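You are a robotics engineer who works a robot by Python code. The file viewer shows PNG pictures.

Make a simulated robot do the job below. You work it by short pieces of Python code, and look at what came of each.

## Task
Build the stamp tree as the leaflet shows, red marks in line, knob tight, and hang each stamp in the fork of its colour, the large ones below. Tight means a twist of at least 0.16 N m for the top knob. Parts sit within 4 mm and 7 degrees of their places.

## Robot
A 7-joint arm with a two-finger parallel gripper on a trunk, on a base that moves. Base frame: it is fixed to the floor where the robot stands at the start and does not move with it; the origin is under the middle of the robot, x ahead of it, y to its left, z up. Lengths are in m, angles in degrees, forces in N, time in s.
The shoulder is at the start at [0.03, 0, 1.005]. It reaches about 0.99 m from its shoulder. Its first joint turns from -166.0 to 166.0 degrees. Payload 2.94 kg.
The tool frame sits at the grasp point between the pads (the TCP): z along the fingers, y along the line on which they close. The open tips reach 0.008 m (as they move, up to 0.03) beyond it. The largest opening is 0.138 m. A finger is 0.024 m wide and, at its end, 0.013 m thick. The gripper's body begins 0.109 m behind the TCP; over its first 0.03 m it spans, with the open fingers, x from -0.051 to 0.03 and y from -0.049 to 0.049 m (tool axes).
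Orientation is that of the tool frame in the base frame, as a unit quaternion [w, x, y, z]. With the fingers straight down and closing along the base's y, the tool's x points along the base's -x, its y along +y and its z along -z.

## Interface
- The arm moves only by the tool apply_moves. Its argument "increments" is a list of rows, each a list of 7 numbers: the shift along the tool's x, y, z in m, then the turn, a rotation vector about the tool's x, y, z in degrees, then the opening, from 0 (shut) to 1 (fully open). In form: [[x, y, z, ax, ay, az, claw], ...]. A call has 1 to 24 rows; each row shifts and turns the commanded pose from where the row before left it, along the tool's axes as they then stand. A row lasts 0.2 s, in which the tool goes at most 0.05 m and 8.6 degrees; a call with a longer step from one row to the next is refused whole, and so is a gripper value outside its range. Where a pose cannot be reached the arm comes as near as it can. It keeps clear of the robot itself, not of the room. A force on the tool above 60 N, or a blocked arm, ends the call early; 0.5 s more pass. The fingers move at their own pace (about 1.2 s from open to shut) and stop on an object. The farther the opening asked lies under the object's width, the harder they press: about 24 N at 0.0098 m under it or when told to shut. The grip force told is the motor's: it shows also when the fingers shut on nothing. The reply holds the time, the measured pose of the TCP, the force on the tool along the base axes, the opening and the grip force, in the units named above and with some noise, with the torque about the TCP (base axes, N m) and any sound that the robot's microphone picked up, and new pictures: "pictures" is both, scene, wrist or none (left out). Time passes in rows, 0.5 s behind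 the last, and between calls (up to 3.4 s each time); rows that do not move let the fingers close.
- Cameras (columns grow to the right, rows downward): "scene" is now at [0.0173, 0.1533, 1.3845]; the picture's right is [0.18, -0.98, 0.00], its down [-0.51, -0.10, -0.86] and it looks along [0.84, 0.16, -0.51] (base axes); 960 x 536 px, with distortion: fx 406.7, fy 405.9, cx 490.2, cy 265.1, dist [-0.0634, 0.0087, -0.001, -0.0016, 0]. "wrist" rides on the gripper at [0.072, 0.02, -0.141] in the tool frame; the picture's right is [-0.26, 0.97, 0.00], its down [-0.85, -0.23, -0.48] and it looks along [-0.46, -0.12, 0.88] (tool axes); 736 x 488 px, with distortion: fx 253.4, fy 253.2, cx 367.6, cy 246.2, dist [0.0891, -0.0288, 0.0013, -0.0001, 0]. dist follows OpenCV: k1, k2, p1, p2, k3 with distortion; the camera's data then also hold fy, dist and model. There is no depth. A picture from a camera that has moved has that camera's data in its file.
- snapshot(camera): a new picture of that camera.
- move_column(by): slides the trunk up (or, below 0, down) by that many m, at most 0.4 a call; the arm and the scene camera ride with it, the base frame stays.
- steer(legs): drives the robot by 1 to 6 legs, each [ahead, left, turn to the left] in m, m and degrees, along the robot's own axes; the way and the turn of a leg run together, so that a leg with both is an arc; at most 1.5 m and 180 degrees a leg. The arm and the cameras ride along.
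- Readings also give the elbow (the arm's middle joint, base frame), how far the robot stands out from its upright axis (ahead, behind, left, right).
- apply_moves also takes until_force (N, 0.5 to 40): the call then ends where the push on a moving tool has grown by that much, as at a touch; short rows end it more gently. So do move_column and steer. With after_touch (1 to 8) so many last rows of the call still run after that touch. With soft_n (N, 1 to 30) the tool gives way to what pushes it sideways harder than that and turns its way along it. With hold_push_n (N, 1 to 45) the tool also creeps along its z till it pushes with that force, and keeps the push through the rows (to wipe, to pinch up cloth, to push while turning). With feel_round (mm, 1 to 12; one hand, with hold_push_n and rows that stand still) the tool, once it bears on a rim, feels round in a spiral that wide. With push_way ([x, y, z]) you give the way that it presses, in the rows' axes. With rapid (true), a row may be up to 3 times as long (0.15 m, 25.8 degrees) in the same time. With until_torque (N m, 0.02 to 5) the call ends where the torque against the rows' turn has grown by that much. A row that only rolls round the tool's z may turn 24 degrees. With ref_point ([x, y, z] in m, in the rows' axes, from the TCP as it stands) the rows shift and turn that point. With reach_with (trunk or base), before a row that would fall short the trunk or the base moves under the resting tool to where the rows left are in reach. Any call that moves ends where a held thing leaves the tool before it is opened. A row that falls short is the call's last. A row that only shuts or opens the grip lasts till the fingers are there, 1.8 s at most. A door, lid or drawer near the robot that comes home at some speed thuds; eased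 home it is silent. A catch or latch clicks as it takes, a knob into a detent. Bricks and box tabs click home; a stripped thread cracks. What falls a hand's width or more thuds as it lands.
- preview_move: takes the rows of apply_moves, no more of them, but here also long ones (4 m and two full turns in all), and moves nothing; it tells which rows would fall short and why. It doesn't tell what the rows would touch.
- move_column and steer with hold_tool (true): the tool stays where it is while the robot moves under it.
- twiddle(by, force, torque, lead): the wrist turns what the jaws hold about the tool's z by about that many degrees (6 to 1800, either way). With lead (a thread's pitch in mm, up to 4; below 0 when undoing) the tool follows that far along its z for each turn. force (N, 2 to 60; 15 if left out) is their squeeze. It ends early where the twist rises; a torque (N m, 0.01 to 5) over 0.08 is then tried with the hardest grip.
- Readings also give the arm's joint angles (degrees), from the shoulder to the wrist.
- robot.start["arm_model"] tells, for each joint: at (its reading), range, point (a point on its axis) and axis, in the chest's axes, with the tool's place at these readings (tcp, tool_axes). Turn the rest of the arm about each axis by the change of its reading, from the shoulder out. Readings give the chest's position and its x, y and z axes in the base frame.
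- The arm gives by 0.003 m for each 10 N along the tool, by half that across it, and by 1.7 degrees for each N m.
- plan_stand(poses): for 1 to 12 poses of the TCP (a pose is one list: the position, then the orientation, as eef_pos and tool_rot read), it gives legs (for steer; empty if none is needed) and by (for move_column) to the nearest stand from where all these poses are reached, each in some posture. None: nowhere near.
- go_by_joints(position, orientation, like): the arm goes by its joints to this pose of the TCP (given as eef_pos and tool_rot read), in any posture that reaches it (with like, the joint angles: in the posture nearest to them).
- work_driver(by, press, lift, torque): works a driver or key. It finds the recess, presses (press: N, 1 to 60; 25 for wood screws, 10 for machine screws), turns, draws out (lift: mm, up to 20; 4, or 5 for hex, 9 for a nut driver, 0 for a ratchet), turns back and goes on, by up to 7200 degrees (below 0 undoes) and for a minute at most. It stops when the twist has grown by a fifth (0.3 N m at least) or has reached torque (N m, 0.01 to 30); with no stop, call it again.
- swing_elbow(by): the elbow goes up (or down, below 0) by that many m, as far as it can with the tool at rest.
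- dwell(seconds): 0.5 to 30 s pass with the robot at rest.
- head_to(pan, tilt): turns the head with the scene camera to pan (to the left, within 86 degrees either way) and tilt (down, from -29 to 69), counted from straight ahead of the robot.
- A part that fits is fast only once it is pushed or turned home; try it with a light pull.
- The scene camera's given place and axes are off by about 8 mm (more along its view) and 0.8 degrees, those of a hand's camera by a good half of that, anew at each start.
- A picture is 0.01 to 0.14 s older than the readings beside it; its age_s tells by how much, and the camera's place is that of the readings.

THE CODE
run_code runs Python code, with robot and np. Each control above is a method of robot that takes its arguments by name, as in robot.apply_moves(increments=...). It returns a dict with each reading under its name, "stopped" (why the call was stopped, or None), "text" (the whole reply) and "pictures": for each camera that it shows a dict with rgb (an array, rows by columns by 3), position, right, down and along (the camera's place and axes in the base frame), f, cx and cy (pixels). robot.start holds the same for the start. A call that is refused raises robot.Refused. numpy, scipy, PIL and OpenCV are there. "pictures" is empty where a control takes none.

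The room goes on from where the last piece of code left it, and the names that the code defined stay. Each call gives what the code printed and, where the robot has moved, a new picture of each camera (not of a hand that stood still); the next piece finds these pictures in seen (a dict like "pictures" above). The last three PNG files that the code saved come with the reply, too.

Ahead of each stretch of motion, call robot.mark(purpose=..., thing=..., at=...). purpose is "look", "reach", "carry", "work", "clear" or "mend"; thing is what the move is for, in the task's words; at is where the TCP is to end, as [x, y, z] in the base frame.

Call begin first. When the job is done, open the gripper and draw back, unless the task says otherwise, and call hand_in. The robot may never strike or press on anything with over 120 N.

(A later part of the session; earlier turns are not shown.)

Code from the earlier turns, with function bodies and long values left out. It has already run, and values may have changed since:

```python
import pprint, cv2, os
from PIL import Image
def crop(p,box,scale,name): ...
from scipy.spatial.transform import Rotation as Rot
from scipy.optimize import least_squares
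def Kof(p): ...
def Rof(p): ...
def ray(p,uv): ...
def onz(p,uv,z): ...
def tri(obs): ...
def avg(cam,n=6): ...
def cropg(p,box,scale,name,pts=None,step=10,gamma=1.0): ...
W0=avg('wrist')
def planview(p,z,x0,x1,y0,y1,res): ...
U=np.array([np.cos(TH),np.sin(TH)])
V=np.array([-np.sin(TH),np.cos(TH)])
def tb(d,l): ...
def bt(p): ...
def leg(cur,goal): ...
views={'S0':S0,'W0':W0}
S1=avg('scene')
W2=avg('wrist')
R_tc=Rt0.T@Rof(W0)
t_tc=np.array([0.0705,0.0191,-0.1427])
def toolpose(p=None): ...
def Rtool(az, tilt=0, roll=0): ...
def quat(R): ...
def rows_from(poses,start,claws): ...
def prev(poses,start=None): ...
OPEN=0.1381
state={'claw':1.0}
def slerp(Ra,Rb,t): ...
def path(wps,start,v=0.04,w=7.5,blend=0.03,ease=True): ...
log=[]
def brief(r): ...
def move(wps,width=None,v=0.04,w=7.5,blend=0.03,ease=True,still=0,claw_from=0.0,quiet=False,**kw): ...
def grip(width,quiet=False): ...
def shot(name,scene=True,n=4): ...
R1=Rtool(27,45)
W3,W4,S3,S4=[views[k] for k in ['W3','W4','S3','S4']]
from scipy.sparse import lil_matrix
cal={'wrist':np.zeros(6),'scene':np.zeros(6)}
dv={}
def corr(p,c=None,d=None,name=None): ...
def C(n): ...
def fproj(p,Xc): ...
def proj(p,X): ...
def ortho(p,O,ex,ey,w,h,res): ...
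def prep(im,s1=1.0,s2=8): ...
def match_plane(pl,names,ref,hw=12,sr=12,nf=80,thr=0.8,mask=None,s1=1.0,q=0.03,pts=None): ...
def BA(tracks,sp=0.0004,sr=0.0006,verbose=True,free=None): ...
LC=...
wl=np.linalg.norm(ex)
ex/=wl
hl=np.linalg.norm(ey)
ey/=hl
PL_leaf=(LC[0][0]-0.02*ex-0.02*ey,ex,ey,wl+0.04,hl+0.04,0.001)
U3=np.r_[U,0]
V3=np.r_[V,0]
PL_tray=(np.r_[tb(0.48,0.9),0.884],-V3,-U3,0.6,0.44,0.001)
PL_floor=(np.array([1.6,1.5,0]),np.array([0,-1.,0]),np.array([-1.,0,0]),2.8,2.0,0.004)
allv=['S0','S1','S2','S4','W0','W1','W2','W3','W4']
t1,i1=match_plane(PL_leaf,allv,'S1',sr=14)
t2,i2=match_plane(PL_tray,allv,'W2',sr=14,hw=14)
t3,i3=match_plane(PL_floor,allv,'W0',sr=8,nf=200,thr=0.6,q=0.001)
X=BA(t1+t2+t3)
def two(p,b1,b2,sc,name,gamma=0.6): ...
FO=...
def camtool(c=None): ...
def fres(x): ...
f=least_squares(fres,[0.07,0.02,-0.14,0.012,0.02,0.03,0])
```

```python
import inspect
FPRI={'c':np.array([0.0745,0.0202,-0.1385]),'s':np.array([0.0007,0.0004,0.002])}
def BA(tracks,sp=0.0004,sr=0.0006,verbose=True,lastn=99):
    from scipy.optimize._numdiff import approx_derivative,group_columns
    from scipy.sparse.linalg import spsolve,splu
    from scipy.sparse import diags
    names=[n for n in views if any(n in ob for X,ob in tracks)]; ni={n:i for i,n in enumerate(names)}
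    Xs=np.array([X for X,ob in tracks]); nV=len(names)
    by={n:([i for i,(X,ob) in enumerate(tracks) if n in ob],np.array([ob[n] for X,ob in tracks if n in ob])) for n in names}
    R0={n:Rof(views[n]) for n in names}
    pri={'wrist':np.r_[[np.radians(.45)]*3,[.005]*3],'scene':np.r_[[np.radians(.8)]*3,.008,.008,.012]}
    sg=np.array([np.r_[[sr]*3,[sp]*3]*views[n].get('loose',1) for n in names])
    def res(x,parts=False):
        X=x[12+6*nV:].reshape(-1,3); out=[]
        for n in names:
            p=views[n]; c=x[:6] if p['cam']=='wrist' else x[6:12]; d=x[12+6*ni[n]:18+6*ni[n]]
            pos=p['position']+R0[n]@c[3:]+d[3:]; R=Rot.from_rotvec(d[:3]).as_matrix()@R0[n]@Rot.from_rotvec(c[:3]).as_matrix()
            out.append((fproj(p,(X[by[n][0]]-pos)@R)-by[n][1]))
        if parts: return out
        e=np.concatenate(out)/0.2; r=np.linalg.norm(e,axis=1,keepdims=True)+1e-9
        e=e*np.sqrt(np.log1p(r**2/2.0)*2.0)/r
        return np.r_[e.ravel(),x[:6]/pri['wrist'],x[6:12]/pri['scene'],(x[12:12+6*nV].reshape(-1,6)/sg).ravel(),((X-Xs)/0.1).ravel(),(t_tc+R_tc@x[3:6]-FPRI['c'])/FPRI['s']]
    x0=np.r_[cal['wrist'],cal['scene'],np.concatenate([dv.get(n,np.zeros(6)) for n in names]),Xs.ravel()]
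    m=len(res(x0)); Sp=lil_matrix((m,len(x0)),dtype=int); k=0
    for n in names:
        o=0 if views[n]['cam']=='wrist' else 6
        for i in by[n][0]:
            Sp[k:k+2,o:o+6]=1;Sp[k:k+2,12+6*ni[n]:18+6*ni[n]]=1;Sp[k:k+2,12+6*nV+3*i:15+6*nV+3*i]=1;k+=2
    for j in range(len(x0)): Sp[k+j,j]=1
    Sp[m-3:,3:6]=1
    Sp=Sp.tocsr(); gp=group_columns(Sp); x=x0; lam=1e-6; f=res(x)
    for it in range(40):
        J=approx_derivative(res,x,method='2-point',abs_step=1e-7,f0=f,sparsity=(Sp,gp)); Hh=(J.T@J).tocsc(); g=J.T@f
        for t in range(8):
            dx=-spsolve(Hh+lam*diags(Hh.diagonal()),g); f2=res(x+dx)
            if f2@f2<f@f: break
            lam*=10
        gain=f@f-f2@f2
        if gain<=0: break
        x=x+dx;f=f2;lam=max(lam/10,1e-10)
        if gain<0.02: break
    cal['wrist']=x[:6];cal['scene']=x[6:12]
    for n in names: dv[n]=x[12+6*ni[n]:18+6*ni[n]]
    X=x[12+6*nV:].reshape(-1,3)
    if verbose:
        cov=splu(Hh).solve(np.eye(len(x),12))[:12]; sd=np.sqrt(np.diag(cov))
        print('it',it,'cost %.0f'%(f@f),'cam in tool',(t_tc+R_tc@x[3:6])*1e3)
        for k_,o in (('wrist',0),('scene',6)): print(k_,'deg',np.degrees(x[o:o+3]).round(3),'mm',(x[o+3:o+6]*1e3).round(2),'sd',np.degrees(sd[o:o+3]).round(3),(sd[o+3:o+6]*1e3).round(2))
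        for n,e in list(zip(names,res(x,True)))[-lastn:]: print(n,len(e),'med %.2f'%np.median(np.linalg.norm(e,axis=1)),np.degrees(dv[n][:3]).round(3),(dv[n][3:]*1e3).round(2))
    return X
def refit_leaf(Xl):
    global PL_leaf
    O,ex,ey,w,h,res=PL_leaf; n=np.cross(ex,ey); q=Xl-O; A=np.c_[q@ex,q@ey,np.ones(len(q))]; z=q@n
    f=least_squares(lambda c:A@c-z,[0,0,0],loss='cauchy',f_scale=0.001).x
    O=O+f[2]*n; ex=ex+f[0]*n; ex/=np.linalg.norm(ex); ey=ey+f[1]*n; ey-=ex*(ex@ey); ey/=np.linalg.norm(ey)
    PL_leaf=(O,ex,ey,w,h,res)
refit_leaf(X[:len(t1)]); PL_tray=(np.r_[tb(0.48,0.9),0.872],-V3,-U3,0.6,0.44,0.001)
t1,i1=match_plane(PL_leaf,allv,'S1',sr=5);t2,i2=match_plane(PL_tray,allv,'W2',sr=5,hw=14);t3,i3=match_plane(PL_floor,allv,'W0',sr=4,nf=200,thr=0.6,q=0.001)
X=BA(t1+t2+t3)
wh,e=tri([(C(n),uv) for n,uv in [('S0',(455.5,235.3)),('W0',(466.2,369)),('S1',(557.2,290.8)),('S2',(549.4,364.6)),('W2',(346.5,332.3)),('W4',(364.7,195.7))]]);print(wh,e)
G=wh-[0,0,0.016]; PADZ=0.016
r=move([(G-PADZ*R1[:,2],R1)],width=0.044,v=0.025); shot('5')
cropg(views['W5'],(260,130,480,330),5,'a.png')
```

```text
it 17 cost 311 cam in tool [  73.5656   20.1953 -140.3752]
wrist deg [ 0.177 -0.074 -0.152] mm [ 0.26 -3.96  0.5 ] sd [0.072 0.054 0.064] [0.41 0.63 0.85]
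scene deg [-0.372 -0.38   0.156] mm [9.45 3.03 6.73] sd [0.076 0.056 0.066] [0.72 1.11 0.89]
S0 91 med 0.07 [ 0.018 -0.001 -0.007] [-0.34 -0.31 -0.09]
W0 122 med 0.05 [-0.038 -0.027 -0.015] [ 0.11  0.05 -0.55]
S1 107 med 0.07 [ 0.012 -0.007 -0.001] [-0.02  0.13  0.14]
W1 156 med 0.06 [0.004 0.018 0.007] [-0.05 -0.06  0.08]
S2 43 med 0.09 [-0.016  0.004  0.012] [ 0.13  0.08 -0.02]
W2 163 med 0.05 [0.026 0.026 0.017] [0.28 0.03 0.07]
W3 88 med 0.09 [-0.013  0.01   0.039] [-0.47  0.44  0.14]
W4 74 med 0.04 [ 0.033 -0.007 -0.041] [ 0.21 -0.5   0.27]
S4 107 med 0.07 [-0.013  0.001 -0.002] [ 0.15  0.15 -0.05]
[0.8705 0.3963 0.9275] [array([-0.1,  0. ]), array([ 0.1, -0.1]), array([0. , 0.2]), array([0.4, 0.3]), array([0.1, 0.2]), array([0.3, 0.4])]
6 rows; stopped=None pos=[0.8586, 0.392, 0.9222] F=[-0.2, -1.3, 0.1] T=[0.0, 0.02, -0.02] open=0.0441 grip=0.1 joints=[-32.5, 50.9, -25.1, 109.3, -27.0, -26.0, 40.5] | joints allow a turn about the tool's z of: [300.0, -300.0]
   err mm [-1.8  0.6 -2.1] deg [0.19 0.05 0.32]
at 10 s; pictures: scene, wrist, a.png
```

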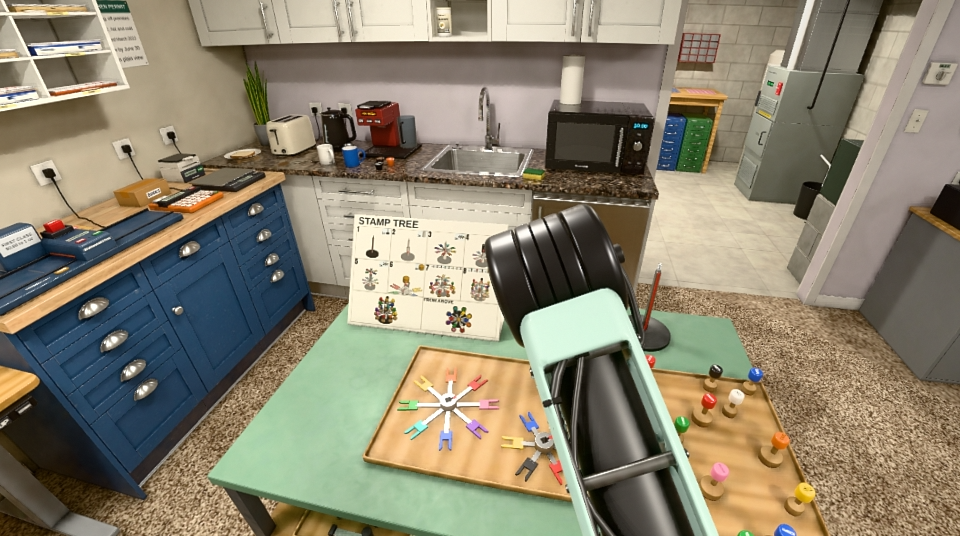

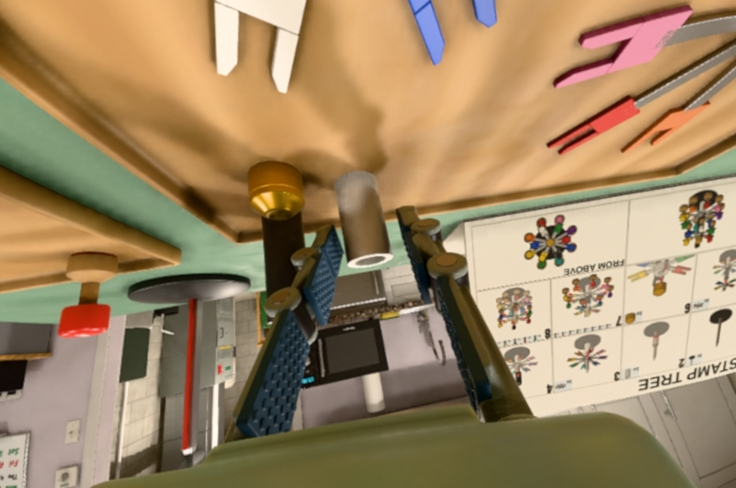

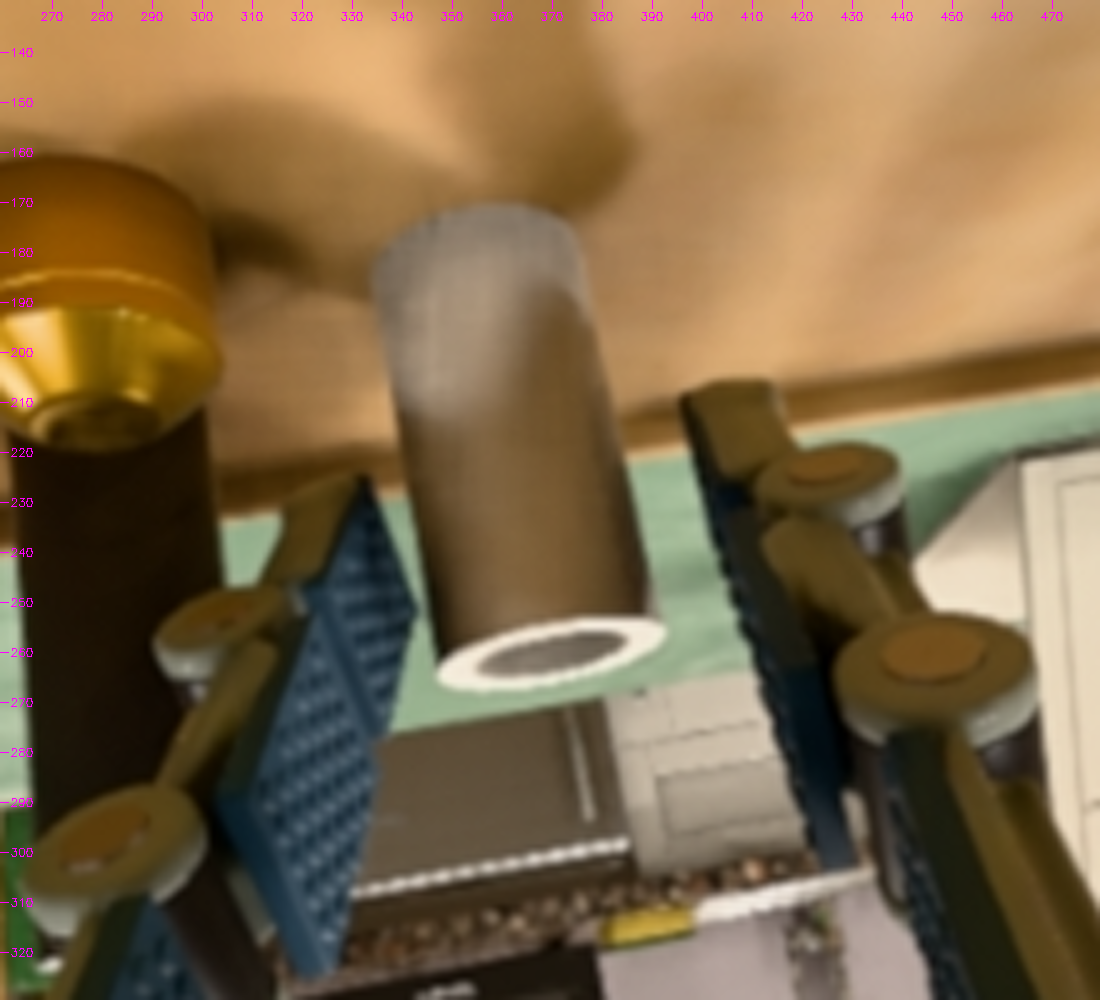

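```python
from scipy.ndimage import map_coordinates,gaussian_filter1d
def edge_search(img,uv,nrm,R=3.0,cdir=None):
    ts=np.arange(-R-1.5,R+1.51,0.25); pts=uv[:,None,:]+ts[None,:,None]*nrm[:,None,:]; tan=np.c_[-nrm[:,1],nrm[:,0]]
    prof=0
    for a in (-0.7,0,0.7):
        q=pts+a*tan[:,None,:]
        prof=prof+np.stack([map_coordinates(img[...,c],[q[...,1],q[...,0]],order=3,prefilter=False,mode='nearest') for c in range(3)],-1)/3
    g=gaussian_filter1d(prof,1.5,axis=1,order=1)*4
    g=np.linalg.norm(g,axis=2) if cdir is None else np.maximum(g@np.array(cdir,float)/np.linalg.norm(cdir),0)
    gw=g*np.exp(-0.5*(ts/(R*1.0))**2); gw[:,np.abs(ts)>R]=0
    ism=np.zeros_like(g,bool); ism[:,1:-1]=(g[:,1:-1]>=g[:,:-2])&(g[:,1:-1]>=g[:,2:]); gw=gw*ism
    i=np.clip(gw.argmax(1),1,len(ts)-2); k=np.arange(len(uv)); a,b,c=g[k,i-1],g[k,i],g[k,i+1]
    off=ts[i]+0.25*0.5*(a-c)/np.minimum(a-2*b+c,-1e-9)
    H,W=img.shape[:2]; ins=(uv[:,0]>3)&(uv[:,0]<W-4)&(uv[:,1]>3)&(uv[:,1]<H-4)
    return np.nan_to_num(np.clip(off,-R,R)),np.where((gw.max(1)>0)&ins,b,0)
from scipy.ndimage import spline_filter
_sp={}
def spl(p):
    k=id(p['rgb'])
    if k not in _sp: _sp[k]=(p['rgb'],np.stack([spline_filter(p['rgb'][...,c].astype(float),3) for c in range(3)],-1))
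    return _sp[k][1]
def fit_edges(model,x0,cams,prior=None,Rs=(4,2.5,1.5,1.5),gmin=6,verbose=True):
    # model(x,cam)-> list of (points Nx3, tangents Nx3[, colour direction])
    x=np.array(x0,float); x00=x.copy()
    for R in Rs:
        data=[]
        for p in cams:
            segs=model(x,p); dd=[]
            for sg in segs:
                P3,T3=sg[0],sg[1]; uv=proj(p,P3); t=proj(p,P3+1e-4*T3)-uv; t/=np.linalg.norm(t,axis=1)[:,None]+1e-12; n=np.c_[-t[:,1],t[:,0]]
                off,st=edge_search(spl(p),uv,n,R,sg[2] if len(sg)>2 else None)
                w=np.where(st>gmin,np.minimum(st/20,1),0)
                dd.append((uv+off[:,None]*n,n,w))
            data.append(tuple(np.concatenate([d[i] for d in dd]) for i in range(3)))
        def res(x,parts=False):
            out=[((proj(p,np.concatenate([s_[0] for s_ in model(x,p)]))-q)*n).sum(1)*w for p,(q,n,w) in zip(cams,data)]
            if parts: return out
            e=np.concatenate(out)/0.3; sc=max(1,R/1.5); e=np.sign(e)*np.sqrt(np.log1p((e/sc)**2))*sc
            return np.r_[e,(x-x00)/(np.array(prior) if prior is not None else 1e3)]
        f=least_squares(res,x,x_scale='jac',max_nfev=15); x=f.x
    sd=np.sqrt(np.diag(np.linalg.pinv(f.jac.T@f.jac)))
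    if verbose: print('fit',np.round(x,5),'\n  sd',np.round(sd,5),'\n  med',[('%.2f/%d'%(np.median(np.abs(e[w>0]/w[w>0])) if (w>0).any() else -1,(w>0).sum())) for e,(q,n,w) in zip(res(x,True),data)])
    return x
def basis(ax):
    ax=np.array(ax,float);ax/=np.linalg.norm(ax); a=np.cross([0,1,0],ax) if abs(ax[1])<0.9 else np.cross([1,0,0],ax); a/=np.linalg.norm(a); return a,np.cross(ax,a),ax
def circle(c,r,p=None,a0=-180,a1=180,n=36,ax=(0,0,1)):
    # angles counted from the side that faces the camera
    e1,e2,ax=basis(ax); c=np.array(c,float)
    ph=0 if p is None else np.arctan2((p['position']-c)@e2,(p['position']-c)@e1)
    a=ph+np.radians(a0+(np.arange(n)+.5)/n*(a1-a0))
    return c+r*(np.outer(np.cos(a),e1)+np.outer(np.sin(a),e2)),np.outer(-np.sin(a),e1)+np.outer(np.cos(a),e2)
def sides(c,r,h0,h1,p,n=10,ax=(0,0,1),which=(1,-1)):
    e1,e2,ax=basis(ax); c=np.array(c,float); d=p['position']-c; ph=np.arctan2(d@e2,d@e1); al=np.arccos(min(1,r/np.hypot(d@e1,d@e2)))
    Ps=np.concatenate([c+r*(np.cos(ph+s_*al)*e1+np.sin(ph+s_*al)*e2)+np.outer(np.linspace(h0,h1,n),ax) for s_ in which])
    return Ps,np.tile(ax,(len(Ps),1))
def line(a,b,n=8,m=0.1):
    a=np.array(a,float);b=np.array(b,float);t=(b-a)/np.linalg.norm(b-a)
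    return a+np.outer(np.linspace(m,1-m,n),b-a),np.tile(t,(n,1))
def overlay(model,x,cams,name,size=520,pad=8,gamma=0.8,cols=3):
    ims=[]
    for p in cams:
        uv=proj(p,np.concatenate([s_[0] for s_ in model(x,p)])); H,W=p['rgb'].shape[:2]
        uv=uv[(uv[:,0]>0)&(uv[:,0]<W)&(uv[:,1]>0)&(uv[:,1]<H)]
        c=(uv.max(0)+uv.min(0))/2; h=int((uv.max(0)-uv.min(0)).max()/2+pad); sc=size/(2*h)
        sc=np.floor(sc*2)/2 if sc>1.5 else sc
        im=cropg(p,(c[0]-h,c[1]-h,c[0]+h,c[1]+h),sc,None,step=20,gamma=gamma); x0=max(int(c[0]-h),0);y0=max(int(c[1]-h),0)
        for q in uv: cv2.circle(im,(int(round(((q[0]-x0+.5)*sc-.5)*16)),int(round(((q[1]-y0+.5)*sc-.5)*16))),20,(0,255,255),-1,cv2.LINE_AA,4)
        o=np.zeros((size,size,3),np.uint8); o[:min(size,im.shape[0]),:min(size,im.shape[1])]=im[:size,:size]; ims.append(o)
    cols=min(cols,len(ims))
    while len(ims)%cols: ims.append(np.zeros_like(ims[0]))
    Image.fromarray(np.vstack([np.hstack(ims[i:i+cols]) for i in range(0,len(ims),cols)])).save(name)
def m_tube(x,p):
    c=x[:3]; return [circle(c,x[3],p),circle(c,x[4],p),sides(c,x[3],-0.004,-x[5]+0.004,p),circle(c-[0,0,x[5]],x[3],p,-70,70,12)]
allv+=['W5']
t1,i1=match_plane(PL_leaf,allv,'S1',sr=5);t2,i2=match_plane(PL_tray,allv,'W2',sr=5,hw=14)
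X=BA(t1+t2+t3,lastn=3)
cams=[C(n) for n in ['W2','W3','W4','W5','S1','S2']]
xw=fit_edges(m_tube,np.r_[wh,0.014,0.009,0.06],cams); overlay(m_tube,xw,cams,'a.png')
def ctool(n=None):
    # tool pose with this view's own small correction
    p,R=toolpose(views[n]); d=dv.get(n,np.zeros(6)); Rd=Rot.from_rotvec(d[:3]).as_matrix(); cp=views[n]['position']
    return cp+Rd@(p-cp)+d[3:],Rd@R
p,R=ctool('W5'); print('grasp pt in tool',R.T@(xw[:3]-[0,0,0.016]-p)*1000)
```

```text
it 15 cost 347 cam in tool [  73.5802   20.1808 -140.1383]
wrist deg [ 0.25  -0.124 -0.128] mm [ 0.24 -4.08  0.71] sd [0.066 0.048 0.06 ] [0.41 0.62 0.83]
scene deg [-0.457 -0.347  0.185] mm [9.38 2.76 6.67] sd [0.071 0.049 0.062] [0.69 1.1  0.87]
W4 75 med 0.04 [ 0.025  0.019 -0.037] [-0.1  -0.91 -0.09]
S4 110 med 0.07 [-0.012  0.002 -0.004] [ 0.23  0.17 -0.02]
W5 64 med 0.03 [ 0.012 -0.023 -0.01 ] [0.38 0.44 0.51]
fit [0.8701 0.3958 0.9267 0.0157 0.0097 0.0595] 
  sd [0.0001 0.     0.0001 0.     0.0001 0.0001] 
  med ['0.24/104', '0.11/103', '0.13/104', '0.19/103', '0.13/104', '0.10/104']
grasp pt in tool [-0.5197 -1.8703 15.6629]
at 10 s; pictures: a.png
```

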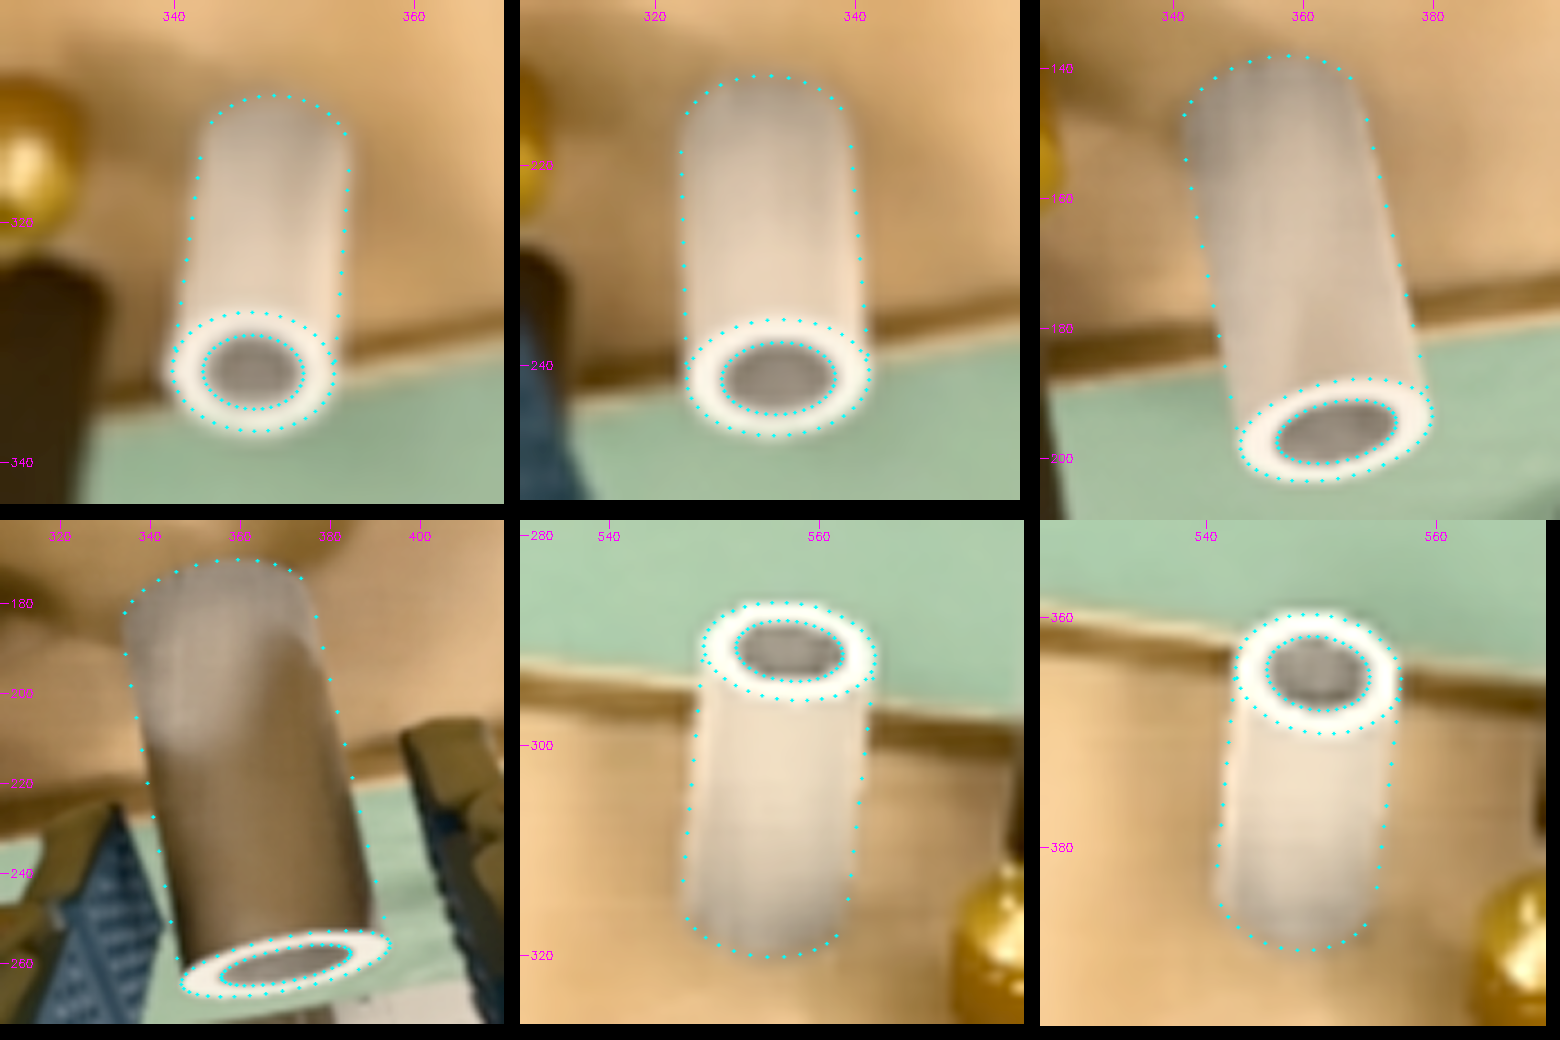

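```python
state['claw']=0.024/OPEN
r=robot.apply_moves(increments=[[0,-0.0017,0,0,0,0,0.036/OPEN],[0,0,0,0,0,0,state['claw']],[0,0,0,0,0,0,state['claw']]]);print(brief(r))
shot('6',scene=False)
post=np.array([1.1495,0.2235,1.078]);R2=Rtool(9,45)
p,R=toolpose()
if r['opening']>0.026 and r['grasp_force']>5:
    robot.mark(purpose='carry',thing='white spacer',at=list(post*[1,1,0]+[0,0,0.925]-PADZ*R2[:,2]))
    g=post+[-0.045,0.03,0.044+0.025]
    move([(p+[0,0,0.13],R),(g-PADZ*R2[:,2],slerp(R,R2,0.9))],blend=0.04); shot('7')
cropg(views['W7'],(230,80,480,330),4,'a.png')
cropg(views['W6'],(260,130,480,330),4,'b.png')
```

```text
stopped=None pos=[0.8605, 0.3893, 0.9228] F=[0.7, -0.5, -0.9] T=[-0.03, -0.01, 0.0] open=0.03 grip=12.8 joints=[-32.1, 50.9, -24.9, 109.1, -27.3, -26.0, 40.5] | mean force: [-0.02, -0.15, -0.03] | joints allow a turn about the tool's z of: [300.0, -300.0]
12 rows; stopped=None pos=[1.0875, 0.2493, 1.1584] F=[-0.9, -0.7, 0.1] T=[0.0, -0.03, -0.01] open=0.03 grip=12.7 joints=[18.8, 50.4, 30.5, 60.2, -40.2, 31.4, 22.5] | joints allow a turn about the tool's z of: [200.0, -200.0]
   err mm [-3.9 -0.7  0.2] deg [ 0.04 -0.31 -0.16]
at 14 s; pictures: scene, wrist, a.png, b.png
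```

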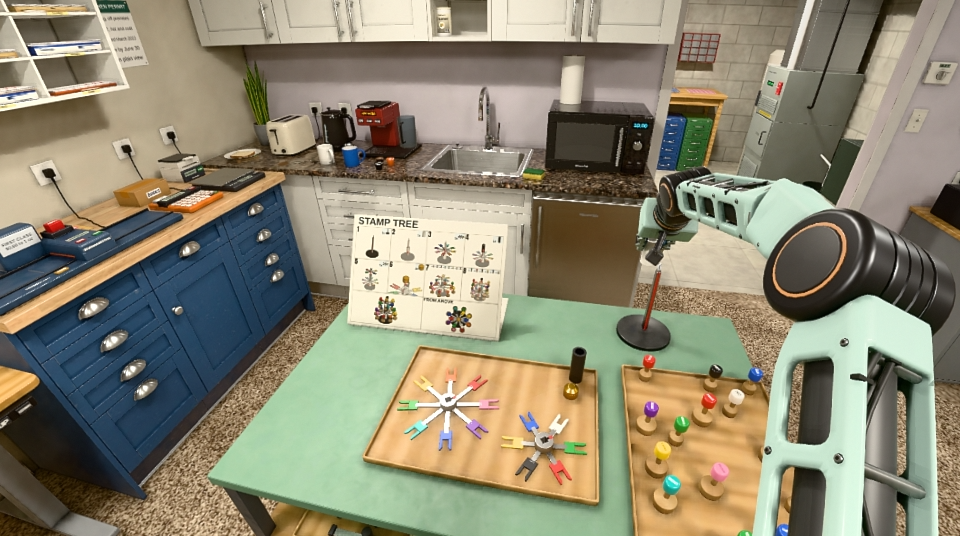

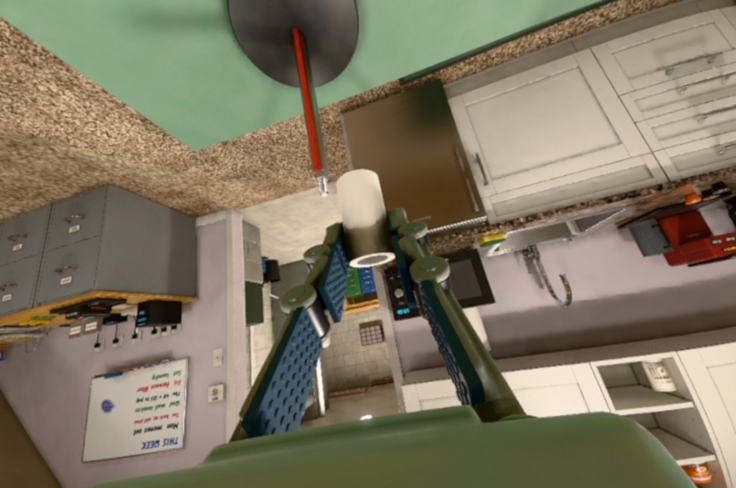

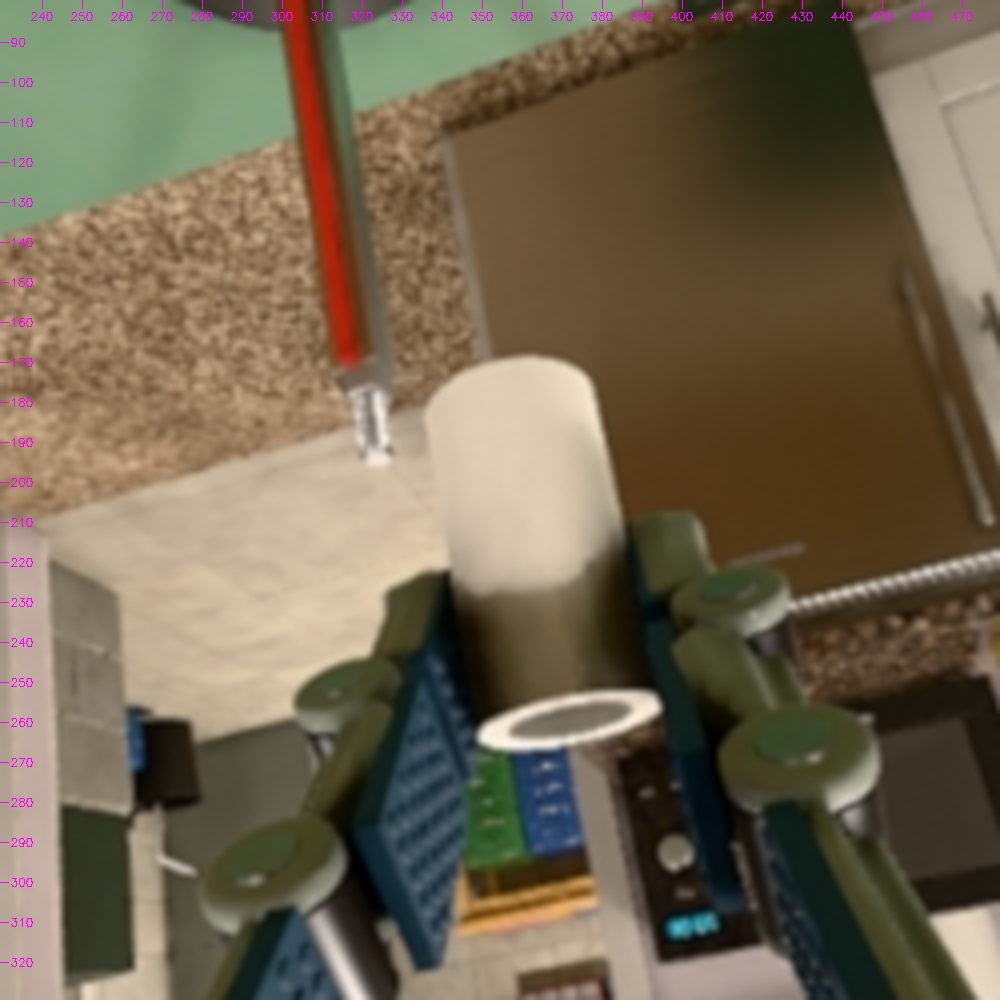

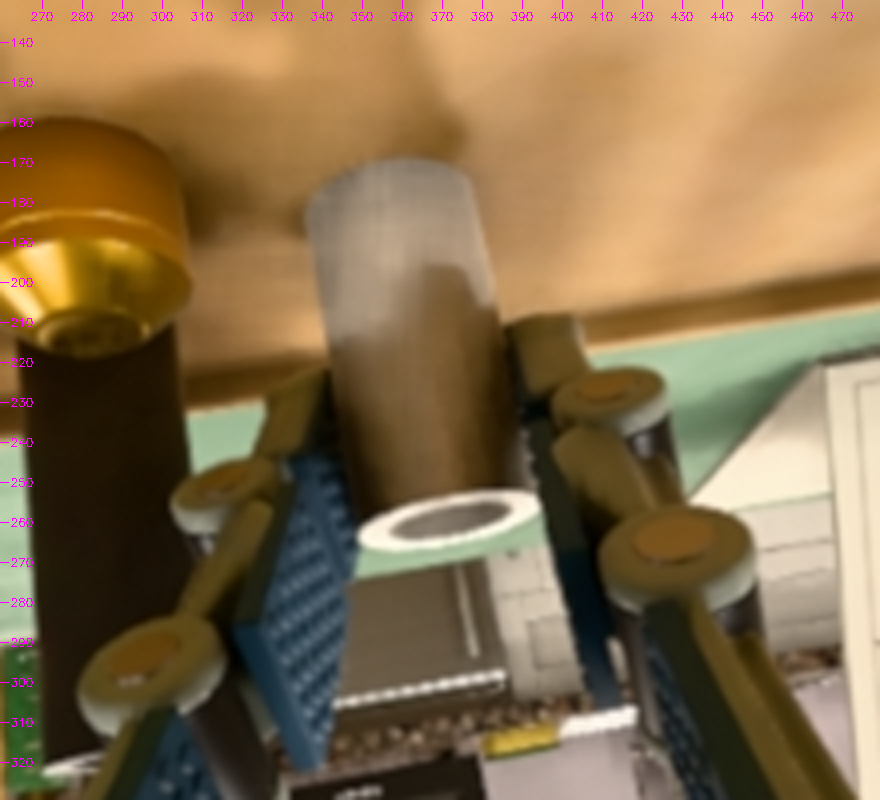

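```python
def strip(items,name,gamma=0.8):
    ims=[cropg(views[n] if isinstance(n,str) else n,b,sc,None,gamma=gamma) for n,b,sc in items]; H=max(i.shape[0] for i in ims)
    Image.fromarray(np.hstack([np.pad(i,((0,H-i.shape[0]),(0,4),(0,0))) for i in ims])).save(name)
strip([('W7',(300,140,340,205),14),('W5',(170,400,210,465),14)],'a.png')
strip([('W7',(220,0,370,100),5),('W5',(120,265,260,330),4)],'b.png')
```

```text
at 14 s; pictures: a.png, b.png
```

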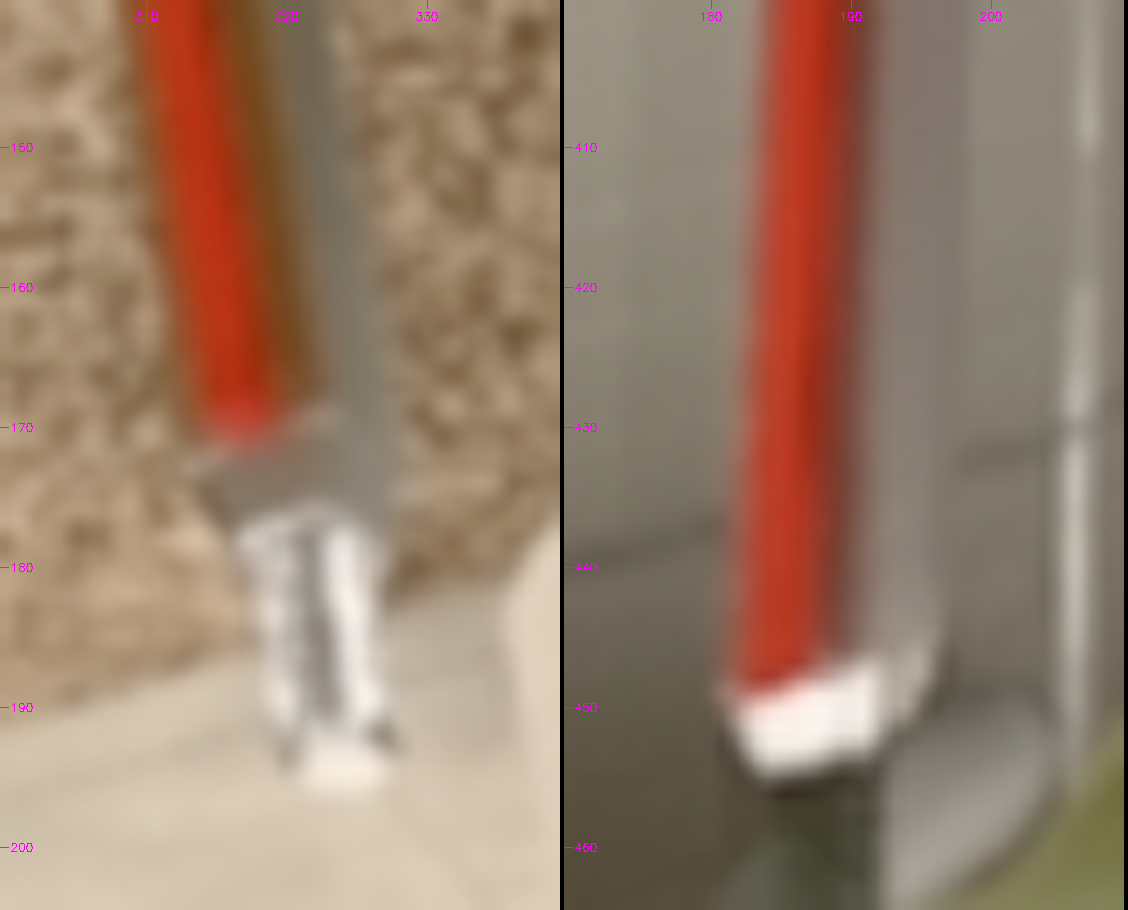

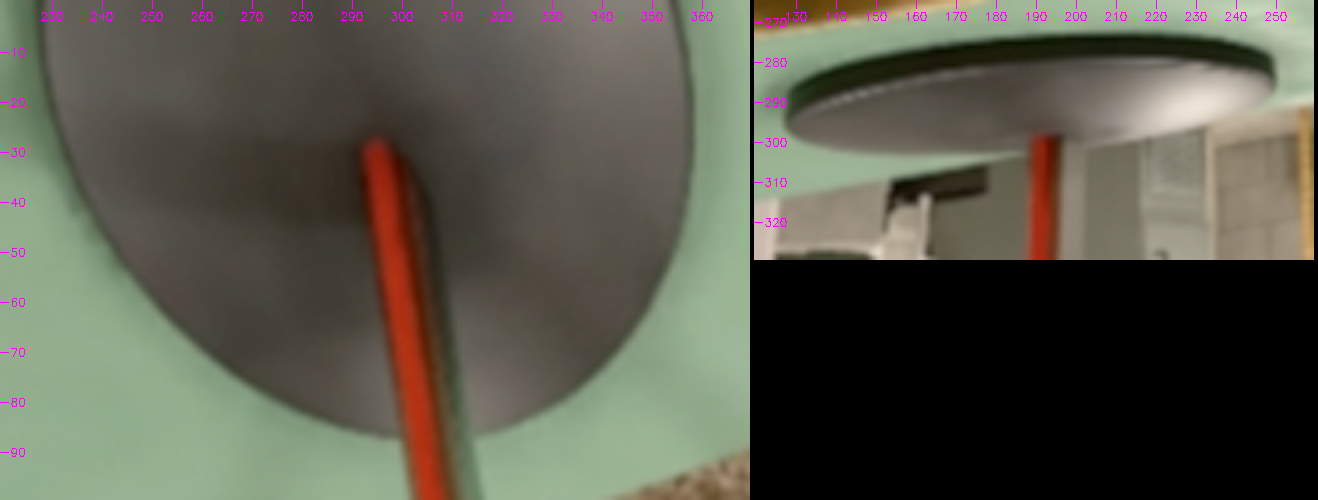

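```python
PL_floor2=(np.array([3.0,1.0,0]),np.array([0,-1.,0]),np.array([-1.,0,0]),2.6,2.3,0.004)
t4,i4=match_plane(PL_floor2,['W7','S2','S4','S5','S7','S1','S0','W2'],'W7',sr=4,nf=150,thr=0.55,q=0.001,s1=1.5)
allv+=['W6','S7']
t1,i1=match_plane(PL_leaf,allv,'S1',sr=5);t2,i2=match_plane(PL_tray,allv,'W2',sr=5,hw=14)
print(len(t4)); X=BA(t1+t2+t3+t4,lastn=4)
def m_disc(x,p):
    return [circle([x[0],x[1],x[2]],x[4],p,-80,80,24),circle([x[0],x[1],x[3]],x[4],p,100,260,24)]
cams=[C(n) for n in ['W2','W4','W5','W7','S1','S7']]
xd=fit_edges(m_disc,[1.1495,0.2235,0.864,0.872,0.070],cams); overlay(m_disc,xd,cams,'a.png')
print('stud tip',tri([(C(n),uv) for n,uv in [('S0',(540,146.3)),('S1',(678.8,184)),('S2',(659.7,263)),('W4',(230.8,371.8)),('W7',(323.6,193.8))]]))
print('key top',tri([(C(n),uv) for n,uv in [('W5',(184.3,449.5)),('W7',(316.6,170.5)),('S1',(677,194.5)),('W4',(228.6,357.5))]]))
print('key bottom',tri([(C(n),uv) for n,uv in [('W5',(191,298)),('W7',(294.8,27)),('S1',(660.5,265)),('W4',(227.6,252.5))]]))
```

```text
91
it 39 cost 674 cam in tool [  73.6732   19.9423 -139.1892]
wrist deg [ 0.179 -0.092 -0.215] mm [-0.01 -4.56  1.53] sd [0.053 0.039 0.039] [0.4  0.58 0.69]
scene deg [-0.406 -0.379  0.077] mm [9.71 3.33 6.29] sd [0.055 0.034 0.041] [0.57 0.89 0.74]
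S5 90 med 0.06 [-0.003 -0.003 -0.002] [-0.11  0.06  0.13]
W6 63 med 0.03 [ 0.01   0.046 -0.007] [-0.19  0.08 -0.01]
W7 91 med 0.10 [ 0.009  0.005 -0.003] [ 0.44 -0.23 -0.42]
S7 134 med 0.06 [-0.006  0.003 -0.006] [ 0.39  0.31 -0.21]
fit [1.1518 0.2225 0.8601 0.8699 0.0696] 
  sd [0.0002 0.0001 0.0001 0.0001 0.0001] 
  med ['0.17/47', '0.13/42', '0.13/46', '0.15/24', '0.12/47', '0.08/46']
stud tip (array([1.1534, 0.2224, 1.0771]), [array([ 0.2, -0.2]), array([-0.2,  0.1]), array([ 0.2, -0.1]), array([ 0.5, -0.1]), array([-0.2, -0.7])])
key top (array([1.1456, 0.22  , 1.0564]), [array([ 0.8, -0.9]), array([-0.1, -0.7]), array([0.4, 0. ]), array([0.1, 0.7])])
key bottom (array([1.142 , 0.2201, 0.8795]), [array([0.3, 0.3]), array([-0.7,  0.2]), array([-0.2,  0.1]), array([-0. , -0.2])])
at 14 s; pictures: a.png
```

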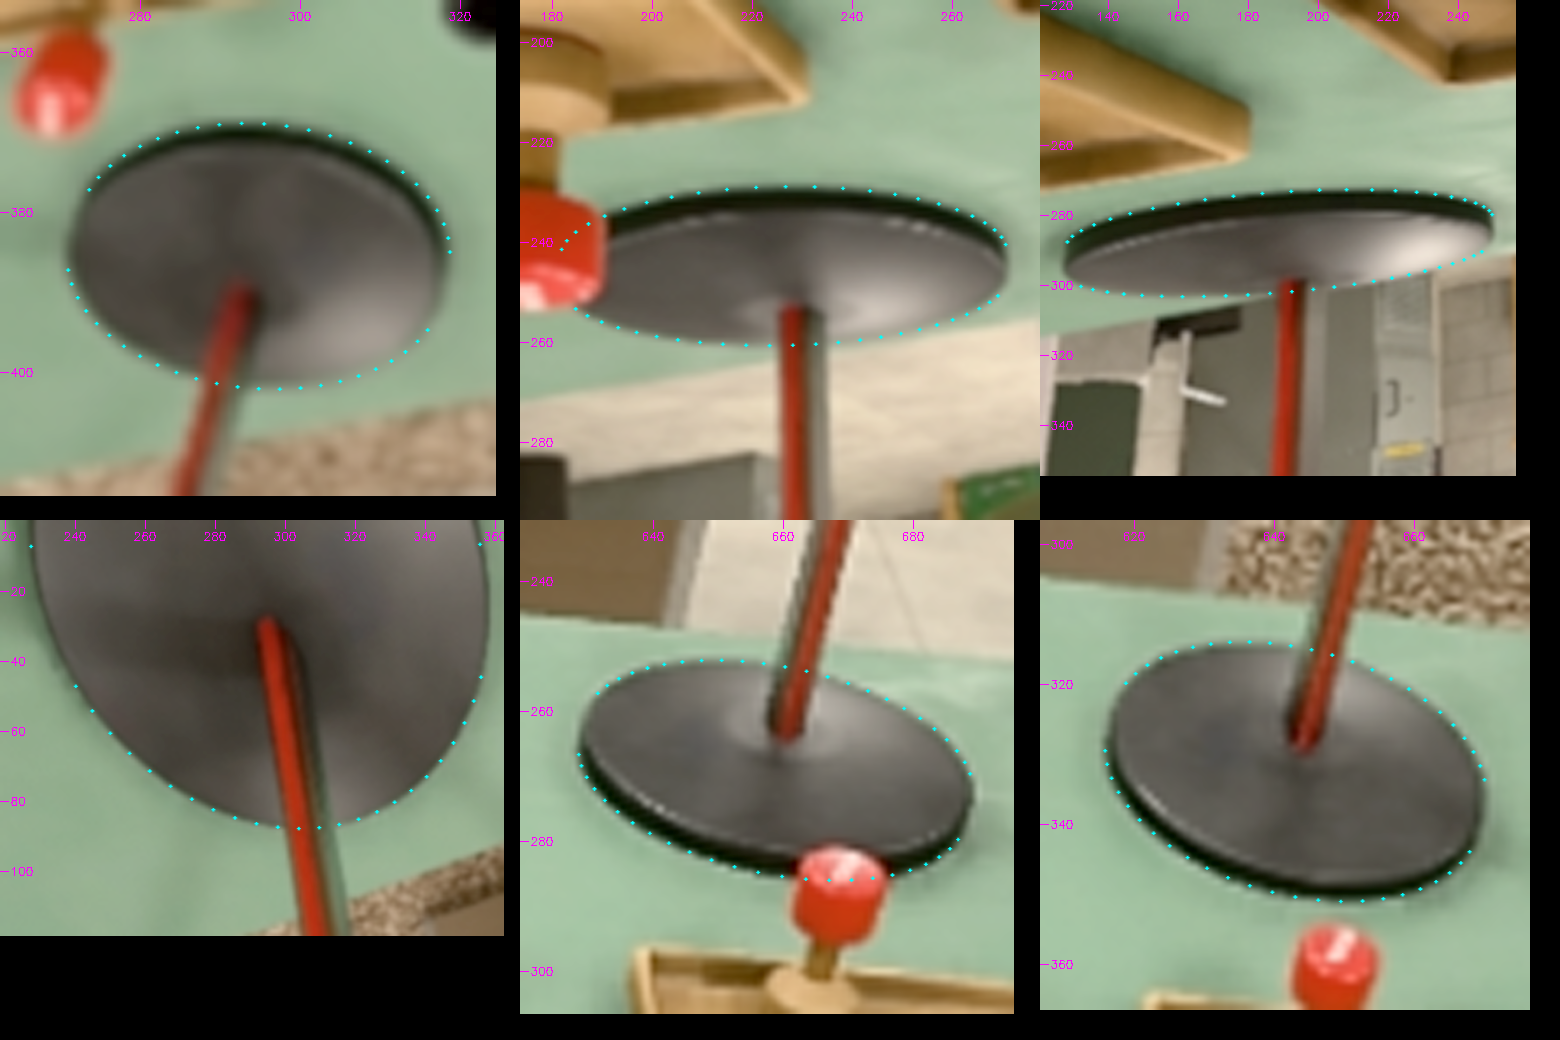

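```python
def m_post(x,p,z0=0.90,z1=1.05):
    # x,y,phi(key azimuth),half width,key half width,key outer distance
    c=np.array([x[0],x[1],0]);a=np.array([np.cos(x[2]),np.sin(x[2]),0]);b=np.array([-a[1],a[0],0]);h=x[3]
    cs=[c+h*(i*a+j*b) for i in(1,-1) for j in(1,-1)]; ks=[c+d*a+j*x[4]*b for d in(h,x[5]) for j in(1,-1)]
    o=p['position']; d0=c-o
    ang=lambda q:(d0[0]*(q-o)[1]-d0[1]*(q-o)[0])/(d0[:2]@(q-o)[:2])
    al=sorted(cs+ks,key=ang); kk=sorted(ks,key=ang)
    L=lambda q:line(q+[0,0,z0],q+[0,0,z1],14,0.0)
    return [L(al[0]),L(al[-1]),L(kk[0]),L(kk[-1])]
cams=[C(n) for n in ['W4','W5','W7']]
xp=fit_edges(lambda x,p:m_post(x,p,0.96,1.05),[1.1523,0.2224,np.radians(200),0.005,0.002,0.008],cams,prior=[.002,.002,.3,.001,.001,.002],Rs=(1.5,1.2,1.0)); print(np.degrees(xp[2]))
overlay(lambda x,p:m_post(x,p,1.02,1.05),xp,cams,'a.png')
xw=fit_edges(m_tube,xw,[C(n) for n in ['W2','W3','W4','W5','W6','S1','S2']])
def m_held(dims):
    ro,ri,h=dims
    def m(x,p):
        ax=np.array([x[3],x[4],1.]);ax/=np.linalg.norm(ax);c=x[:3]
        return [circle(c,ro,p,ax=ax),circle(c,ri,p,ax=ax),sides(c,ro,-0.03,-h+0.003,p,ax=ax),circle(c-h*ax,ro,p,-75,75,16,ax=ax)]
    return m
p6,R6=ctool('W6');p7,R7=ctool('W7'); top_t=R6.T@(xw[:3]-p6); print('top in tool',top_t, 'axis',R7@R6.T@[0,0,1])
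mh=m_held(xw[3:6])
x6=fit_edges(mh,np.r_[xw[:3],0,0],[C('W6')]); print('W6 top in tool',R6.T@(x6[:3]-p6))
x7=fit_edges(mh,np.r_[p7+R7@top_t,0,0],[C('W7')]); print('W7 top in tool',R7.T@(x7[:3]-p7))
overlay(mh,x7,[C('W7')],'b.png',size=800)
```

```text
fit [1.1508 0.2227 3.7962 0.0053 0.0043 0.006 ] 
  sd [0.0005 0.0001 0.0354 0.0001 0.0003 0.0003] 
  med ['0.23/55', '0.17/52', '0.20/51']
217.50699931399924
fit [0.8716 0.396  0.9259 0.0158 0.0098 0.0597] 
  sd [0.0001 0.     0.     0.     0.0001 0.0001] 
  med ['0.20/104', '0.13/103', '0.13/104', '0.20/103', '0.34/99', '0.13/104', '0.13/104']
top in tool [-0.0117  0.0001  0.005 ] axis [-0.004   0.0021  1.    ]
fit [ 0.8718  0.3953  0.9259 -0.0036 -0.0054] 
  sd [0.0002 0.0001 0.0001 0.0026 0.0021] 
  med ['0.15/108']
W6 top in tool [-0.0116 -0.0005  0.0048]
fit [ 1.1008  0.2524  1.163  -0.0105 -0.0007] 
  sd [0.0002 0.0001 0.0001 0.0027 0.002 ] 
  med ['0.17/105']
W7 top in tool [-0.0113 -0.0004  0.0044]
at 14 s; pictures: a.png, b.png
```

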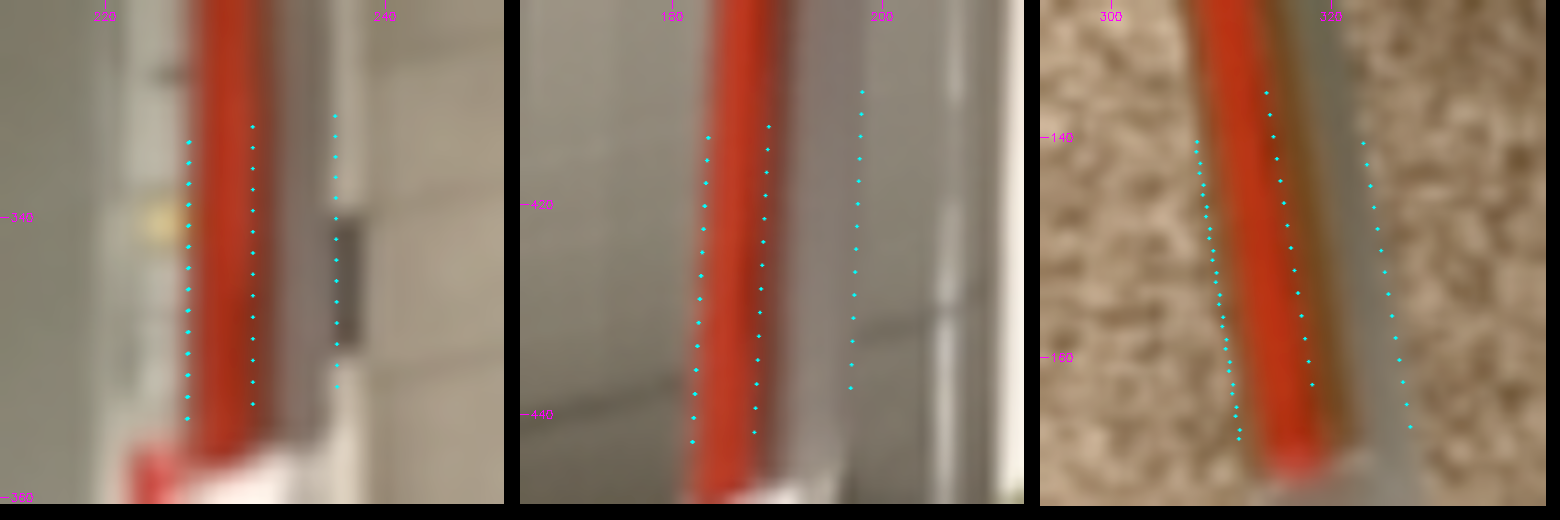

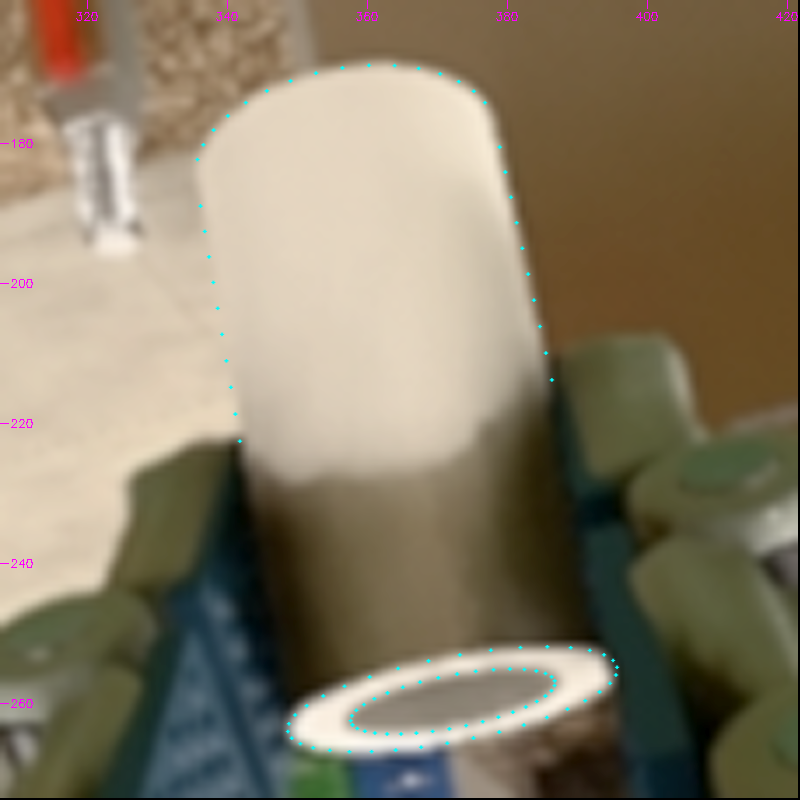

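```python
def fixrot(R,ax_t):
    # smallest turn that makes the held axis (tool axes) upright
    a=R@ax_t; v=np.cross(a,[0,0,1]); return Rot.from_rotvec(v/max(np.linalg.norm(v),1e-12)*np.arcsin(np.linalg.norm(v))).as_matrix()@R
def held_from(x,n,h):
    p,R=ctool(n); ax=np.array([x[3],x[4],1.]);ax/=np.linalg.norm(ax)
    return R.T@(x[:3]-h*ax-p),R.T@ax
bot_t,ax_t=held_from(x7,'W7',xw[5]); ax_t=ax_t+R6.T@[0,0,1]; ax_t/=np.linalg.norm(ax_t)
post=np.array([1.1520,0.2225,0]); Rg=fixrot(R2,ax_t)
off=ctool('W7')[0]-toolpose(views['W7'])[0]
tgt=lambda z:(post+[0,0,z]-Rg@bot_t-off,Rg)
move([tgt(1.092),tgt(1.081)],v=0.02,blend=0.008); shot('8')
def check_post(n,z1,verbose=True):
    # post axis as this one view sees it
    m=lambda x,p:m_disc(np.r_[x[:2],xd[2:]],p)+m_post(np.r_[x[:2]+xp[:2]-xd[:2],xp[2:]],p,0.90,z1)
    return fit_edges(m,xd[:2],[C(n)],Rs=(2,1.5,1.0),verbose=verbose)
pp=check_post('W8',1.045); p8,R8=ctool('W8')
x8=fit_edges(mh,np.r_[p8+R8@top_t,0,0],[C('W8')]); b_,a_=held_from(x8,'W8',xw[5]); print('bottom',p8+R8@b_,'axis',R8@a_,'post',pp)
cropg(views['W8'],(290,80,440,290),5,'a.png')
```

```text
5 rows; stopped=None pos=[1.139, 0.2208, 1.1391] F=[0.1, -0.5, -0.3] T=[-0.01, 0.01, 0.01] open=0.03 grip=13.0 joints=[17.0, 62.6, 32.5, 39.8, -38.3, 38.6, 13.6] | joints allow a turn about the tool's z of: [170.0, -190.0]
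   err mm [ 1.8 -0.2 -0.6] deg [ 0.07  0.05 -0.11]
fit [1.1506 0.2215] 
  sd [0.0001 0.    ] 
  med ['0.17/68']
fit [ 1.1533  0.2224  1.1405 -0.0018 -0.0021] 
  sd [0.0002 0.0001 0.0001 0.0027 0.002 ] 
  med ['0.17/105']
bottom [1.1534 0.2225 1.0808] axis [-0.0018 -0.0021  1.    ] post [1.1506 0.2215]
at 15 s; pictures: scene, wrist, a.png
```

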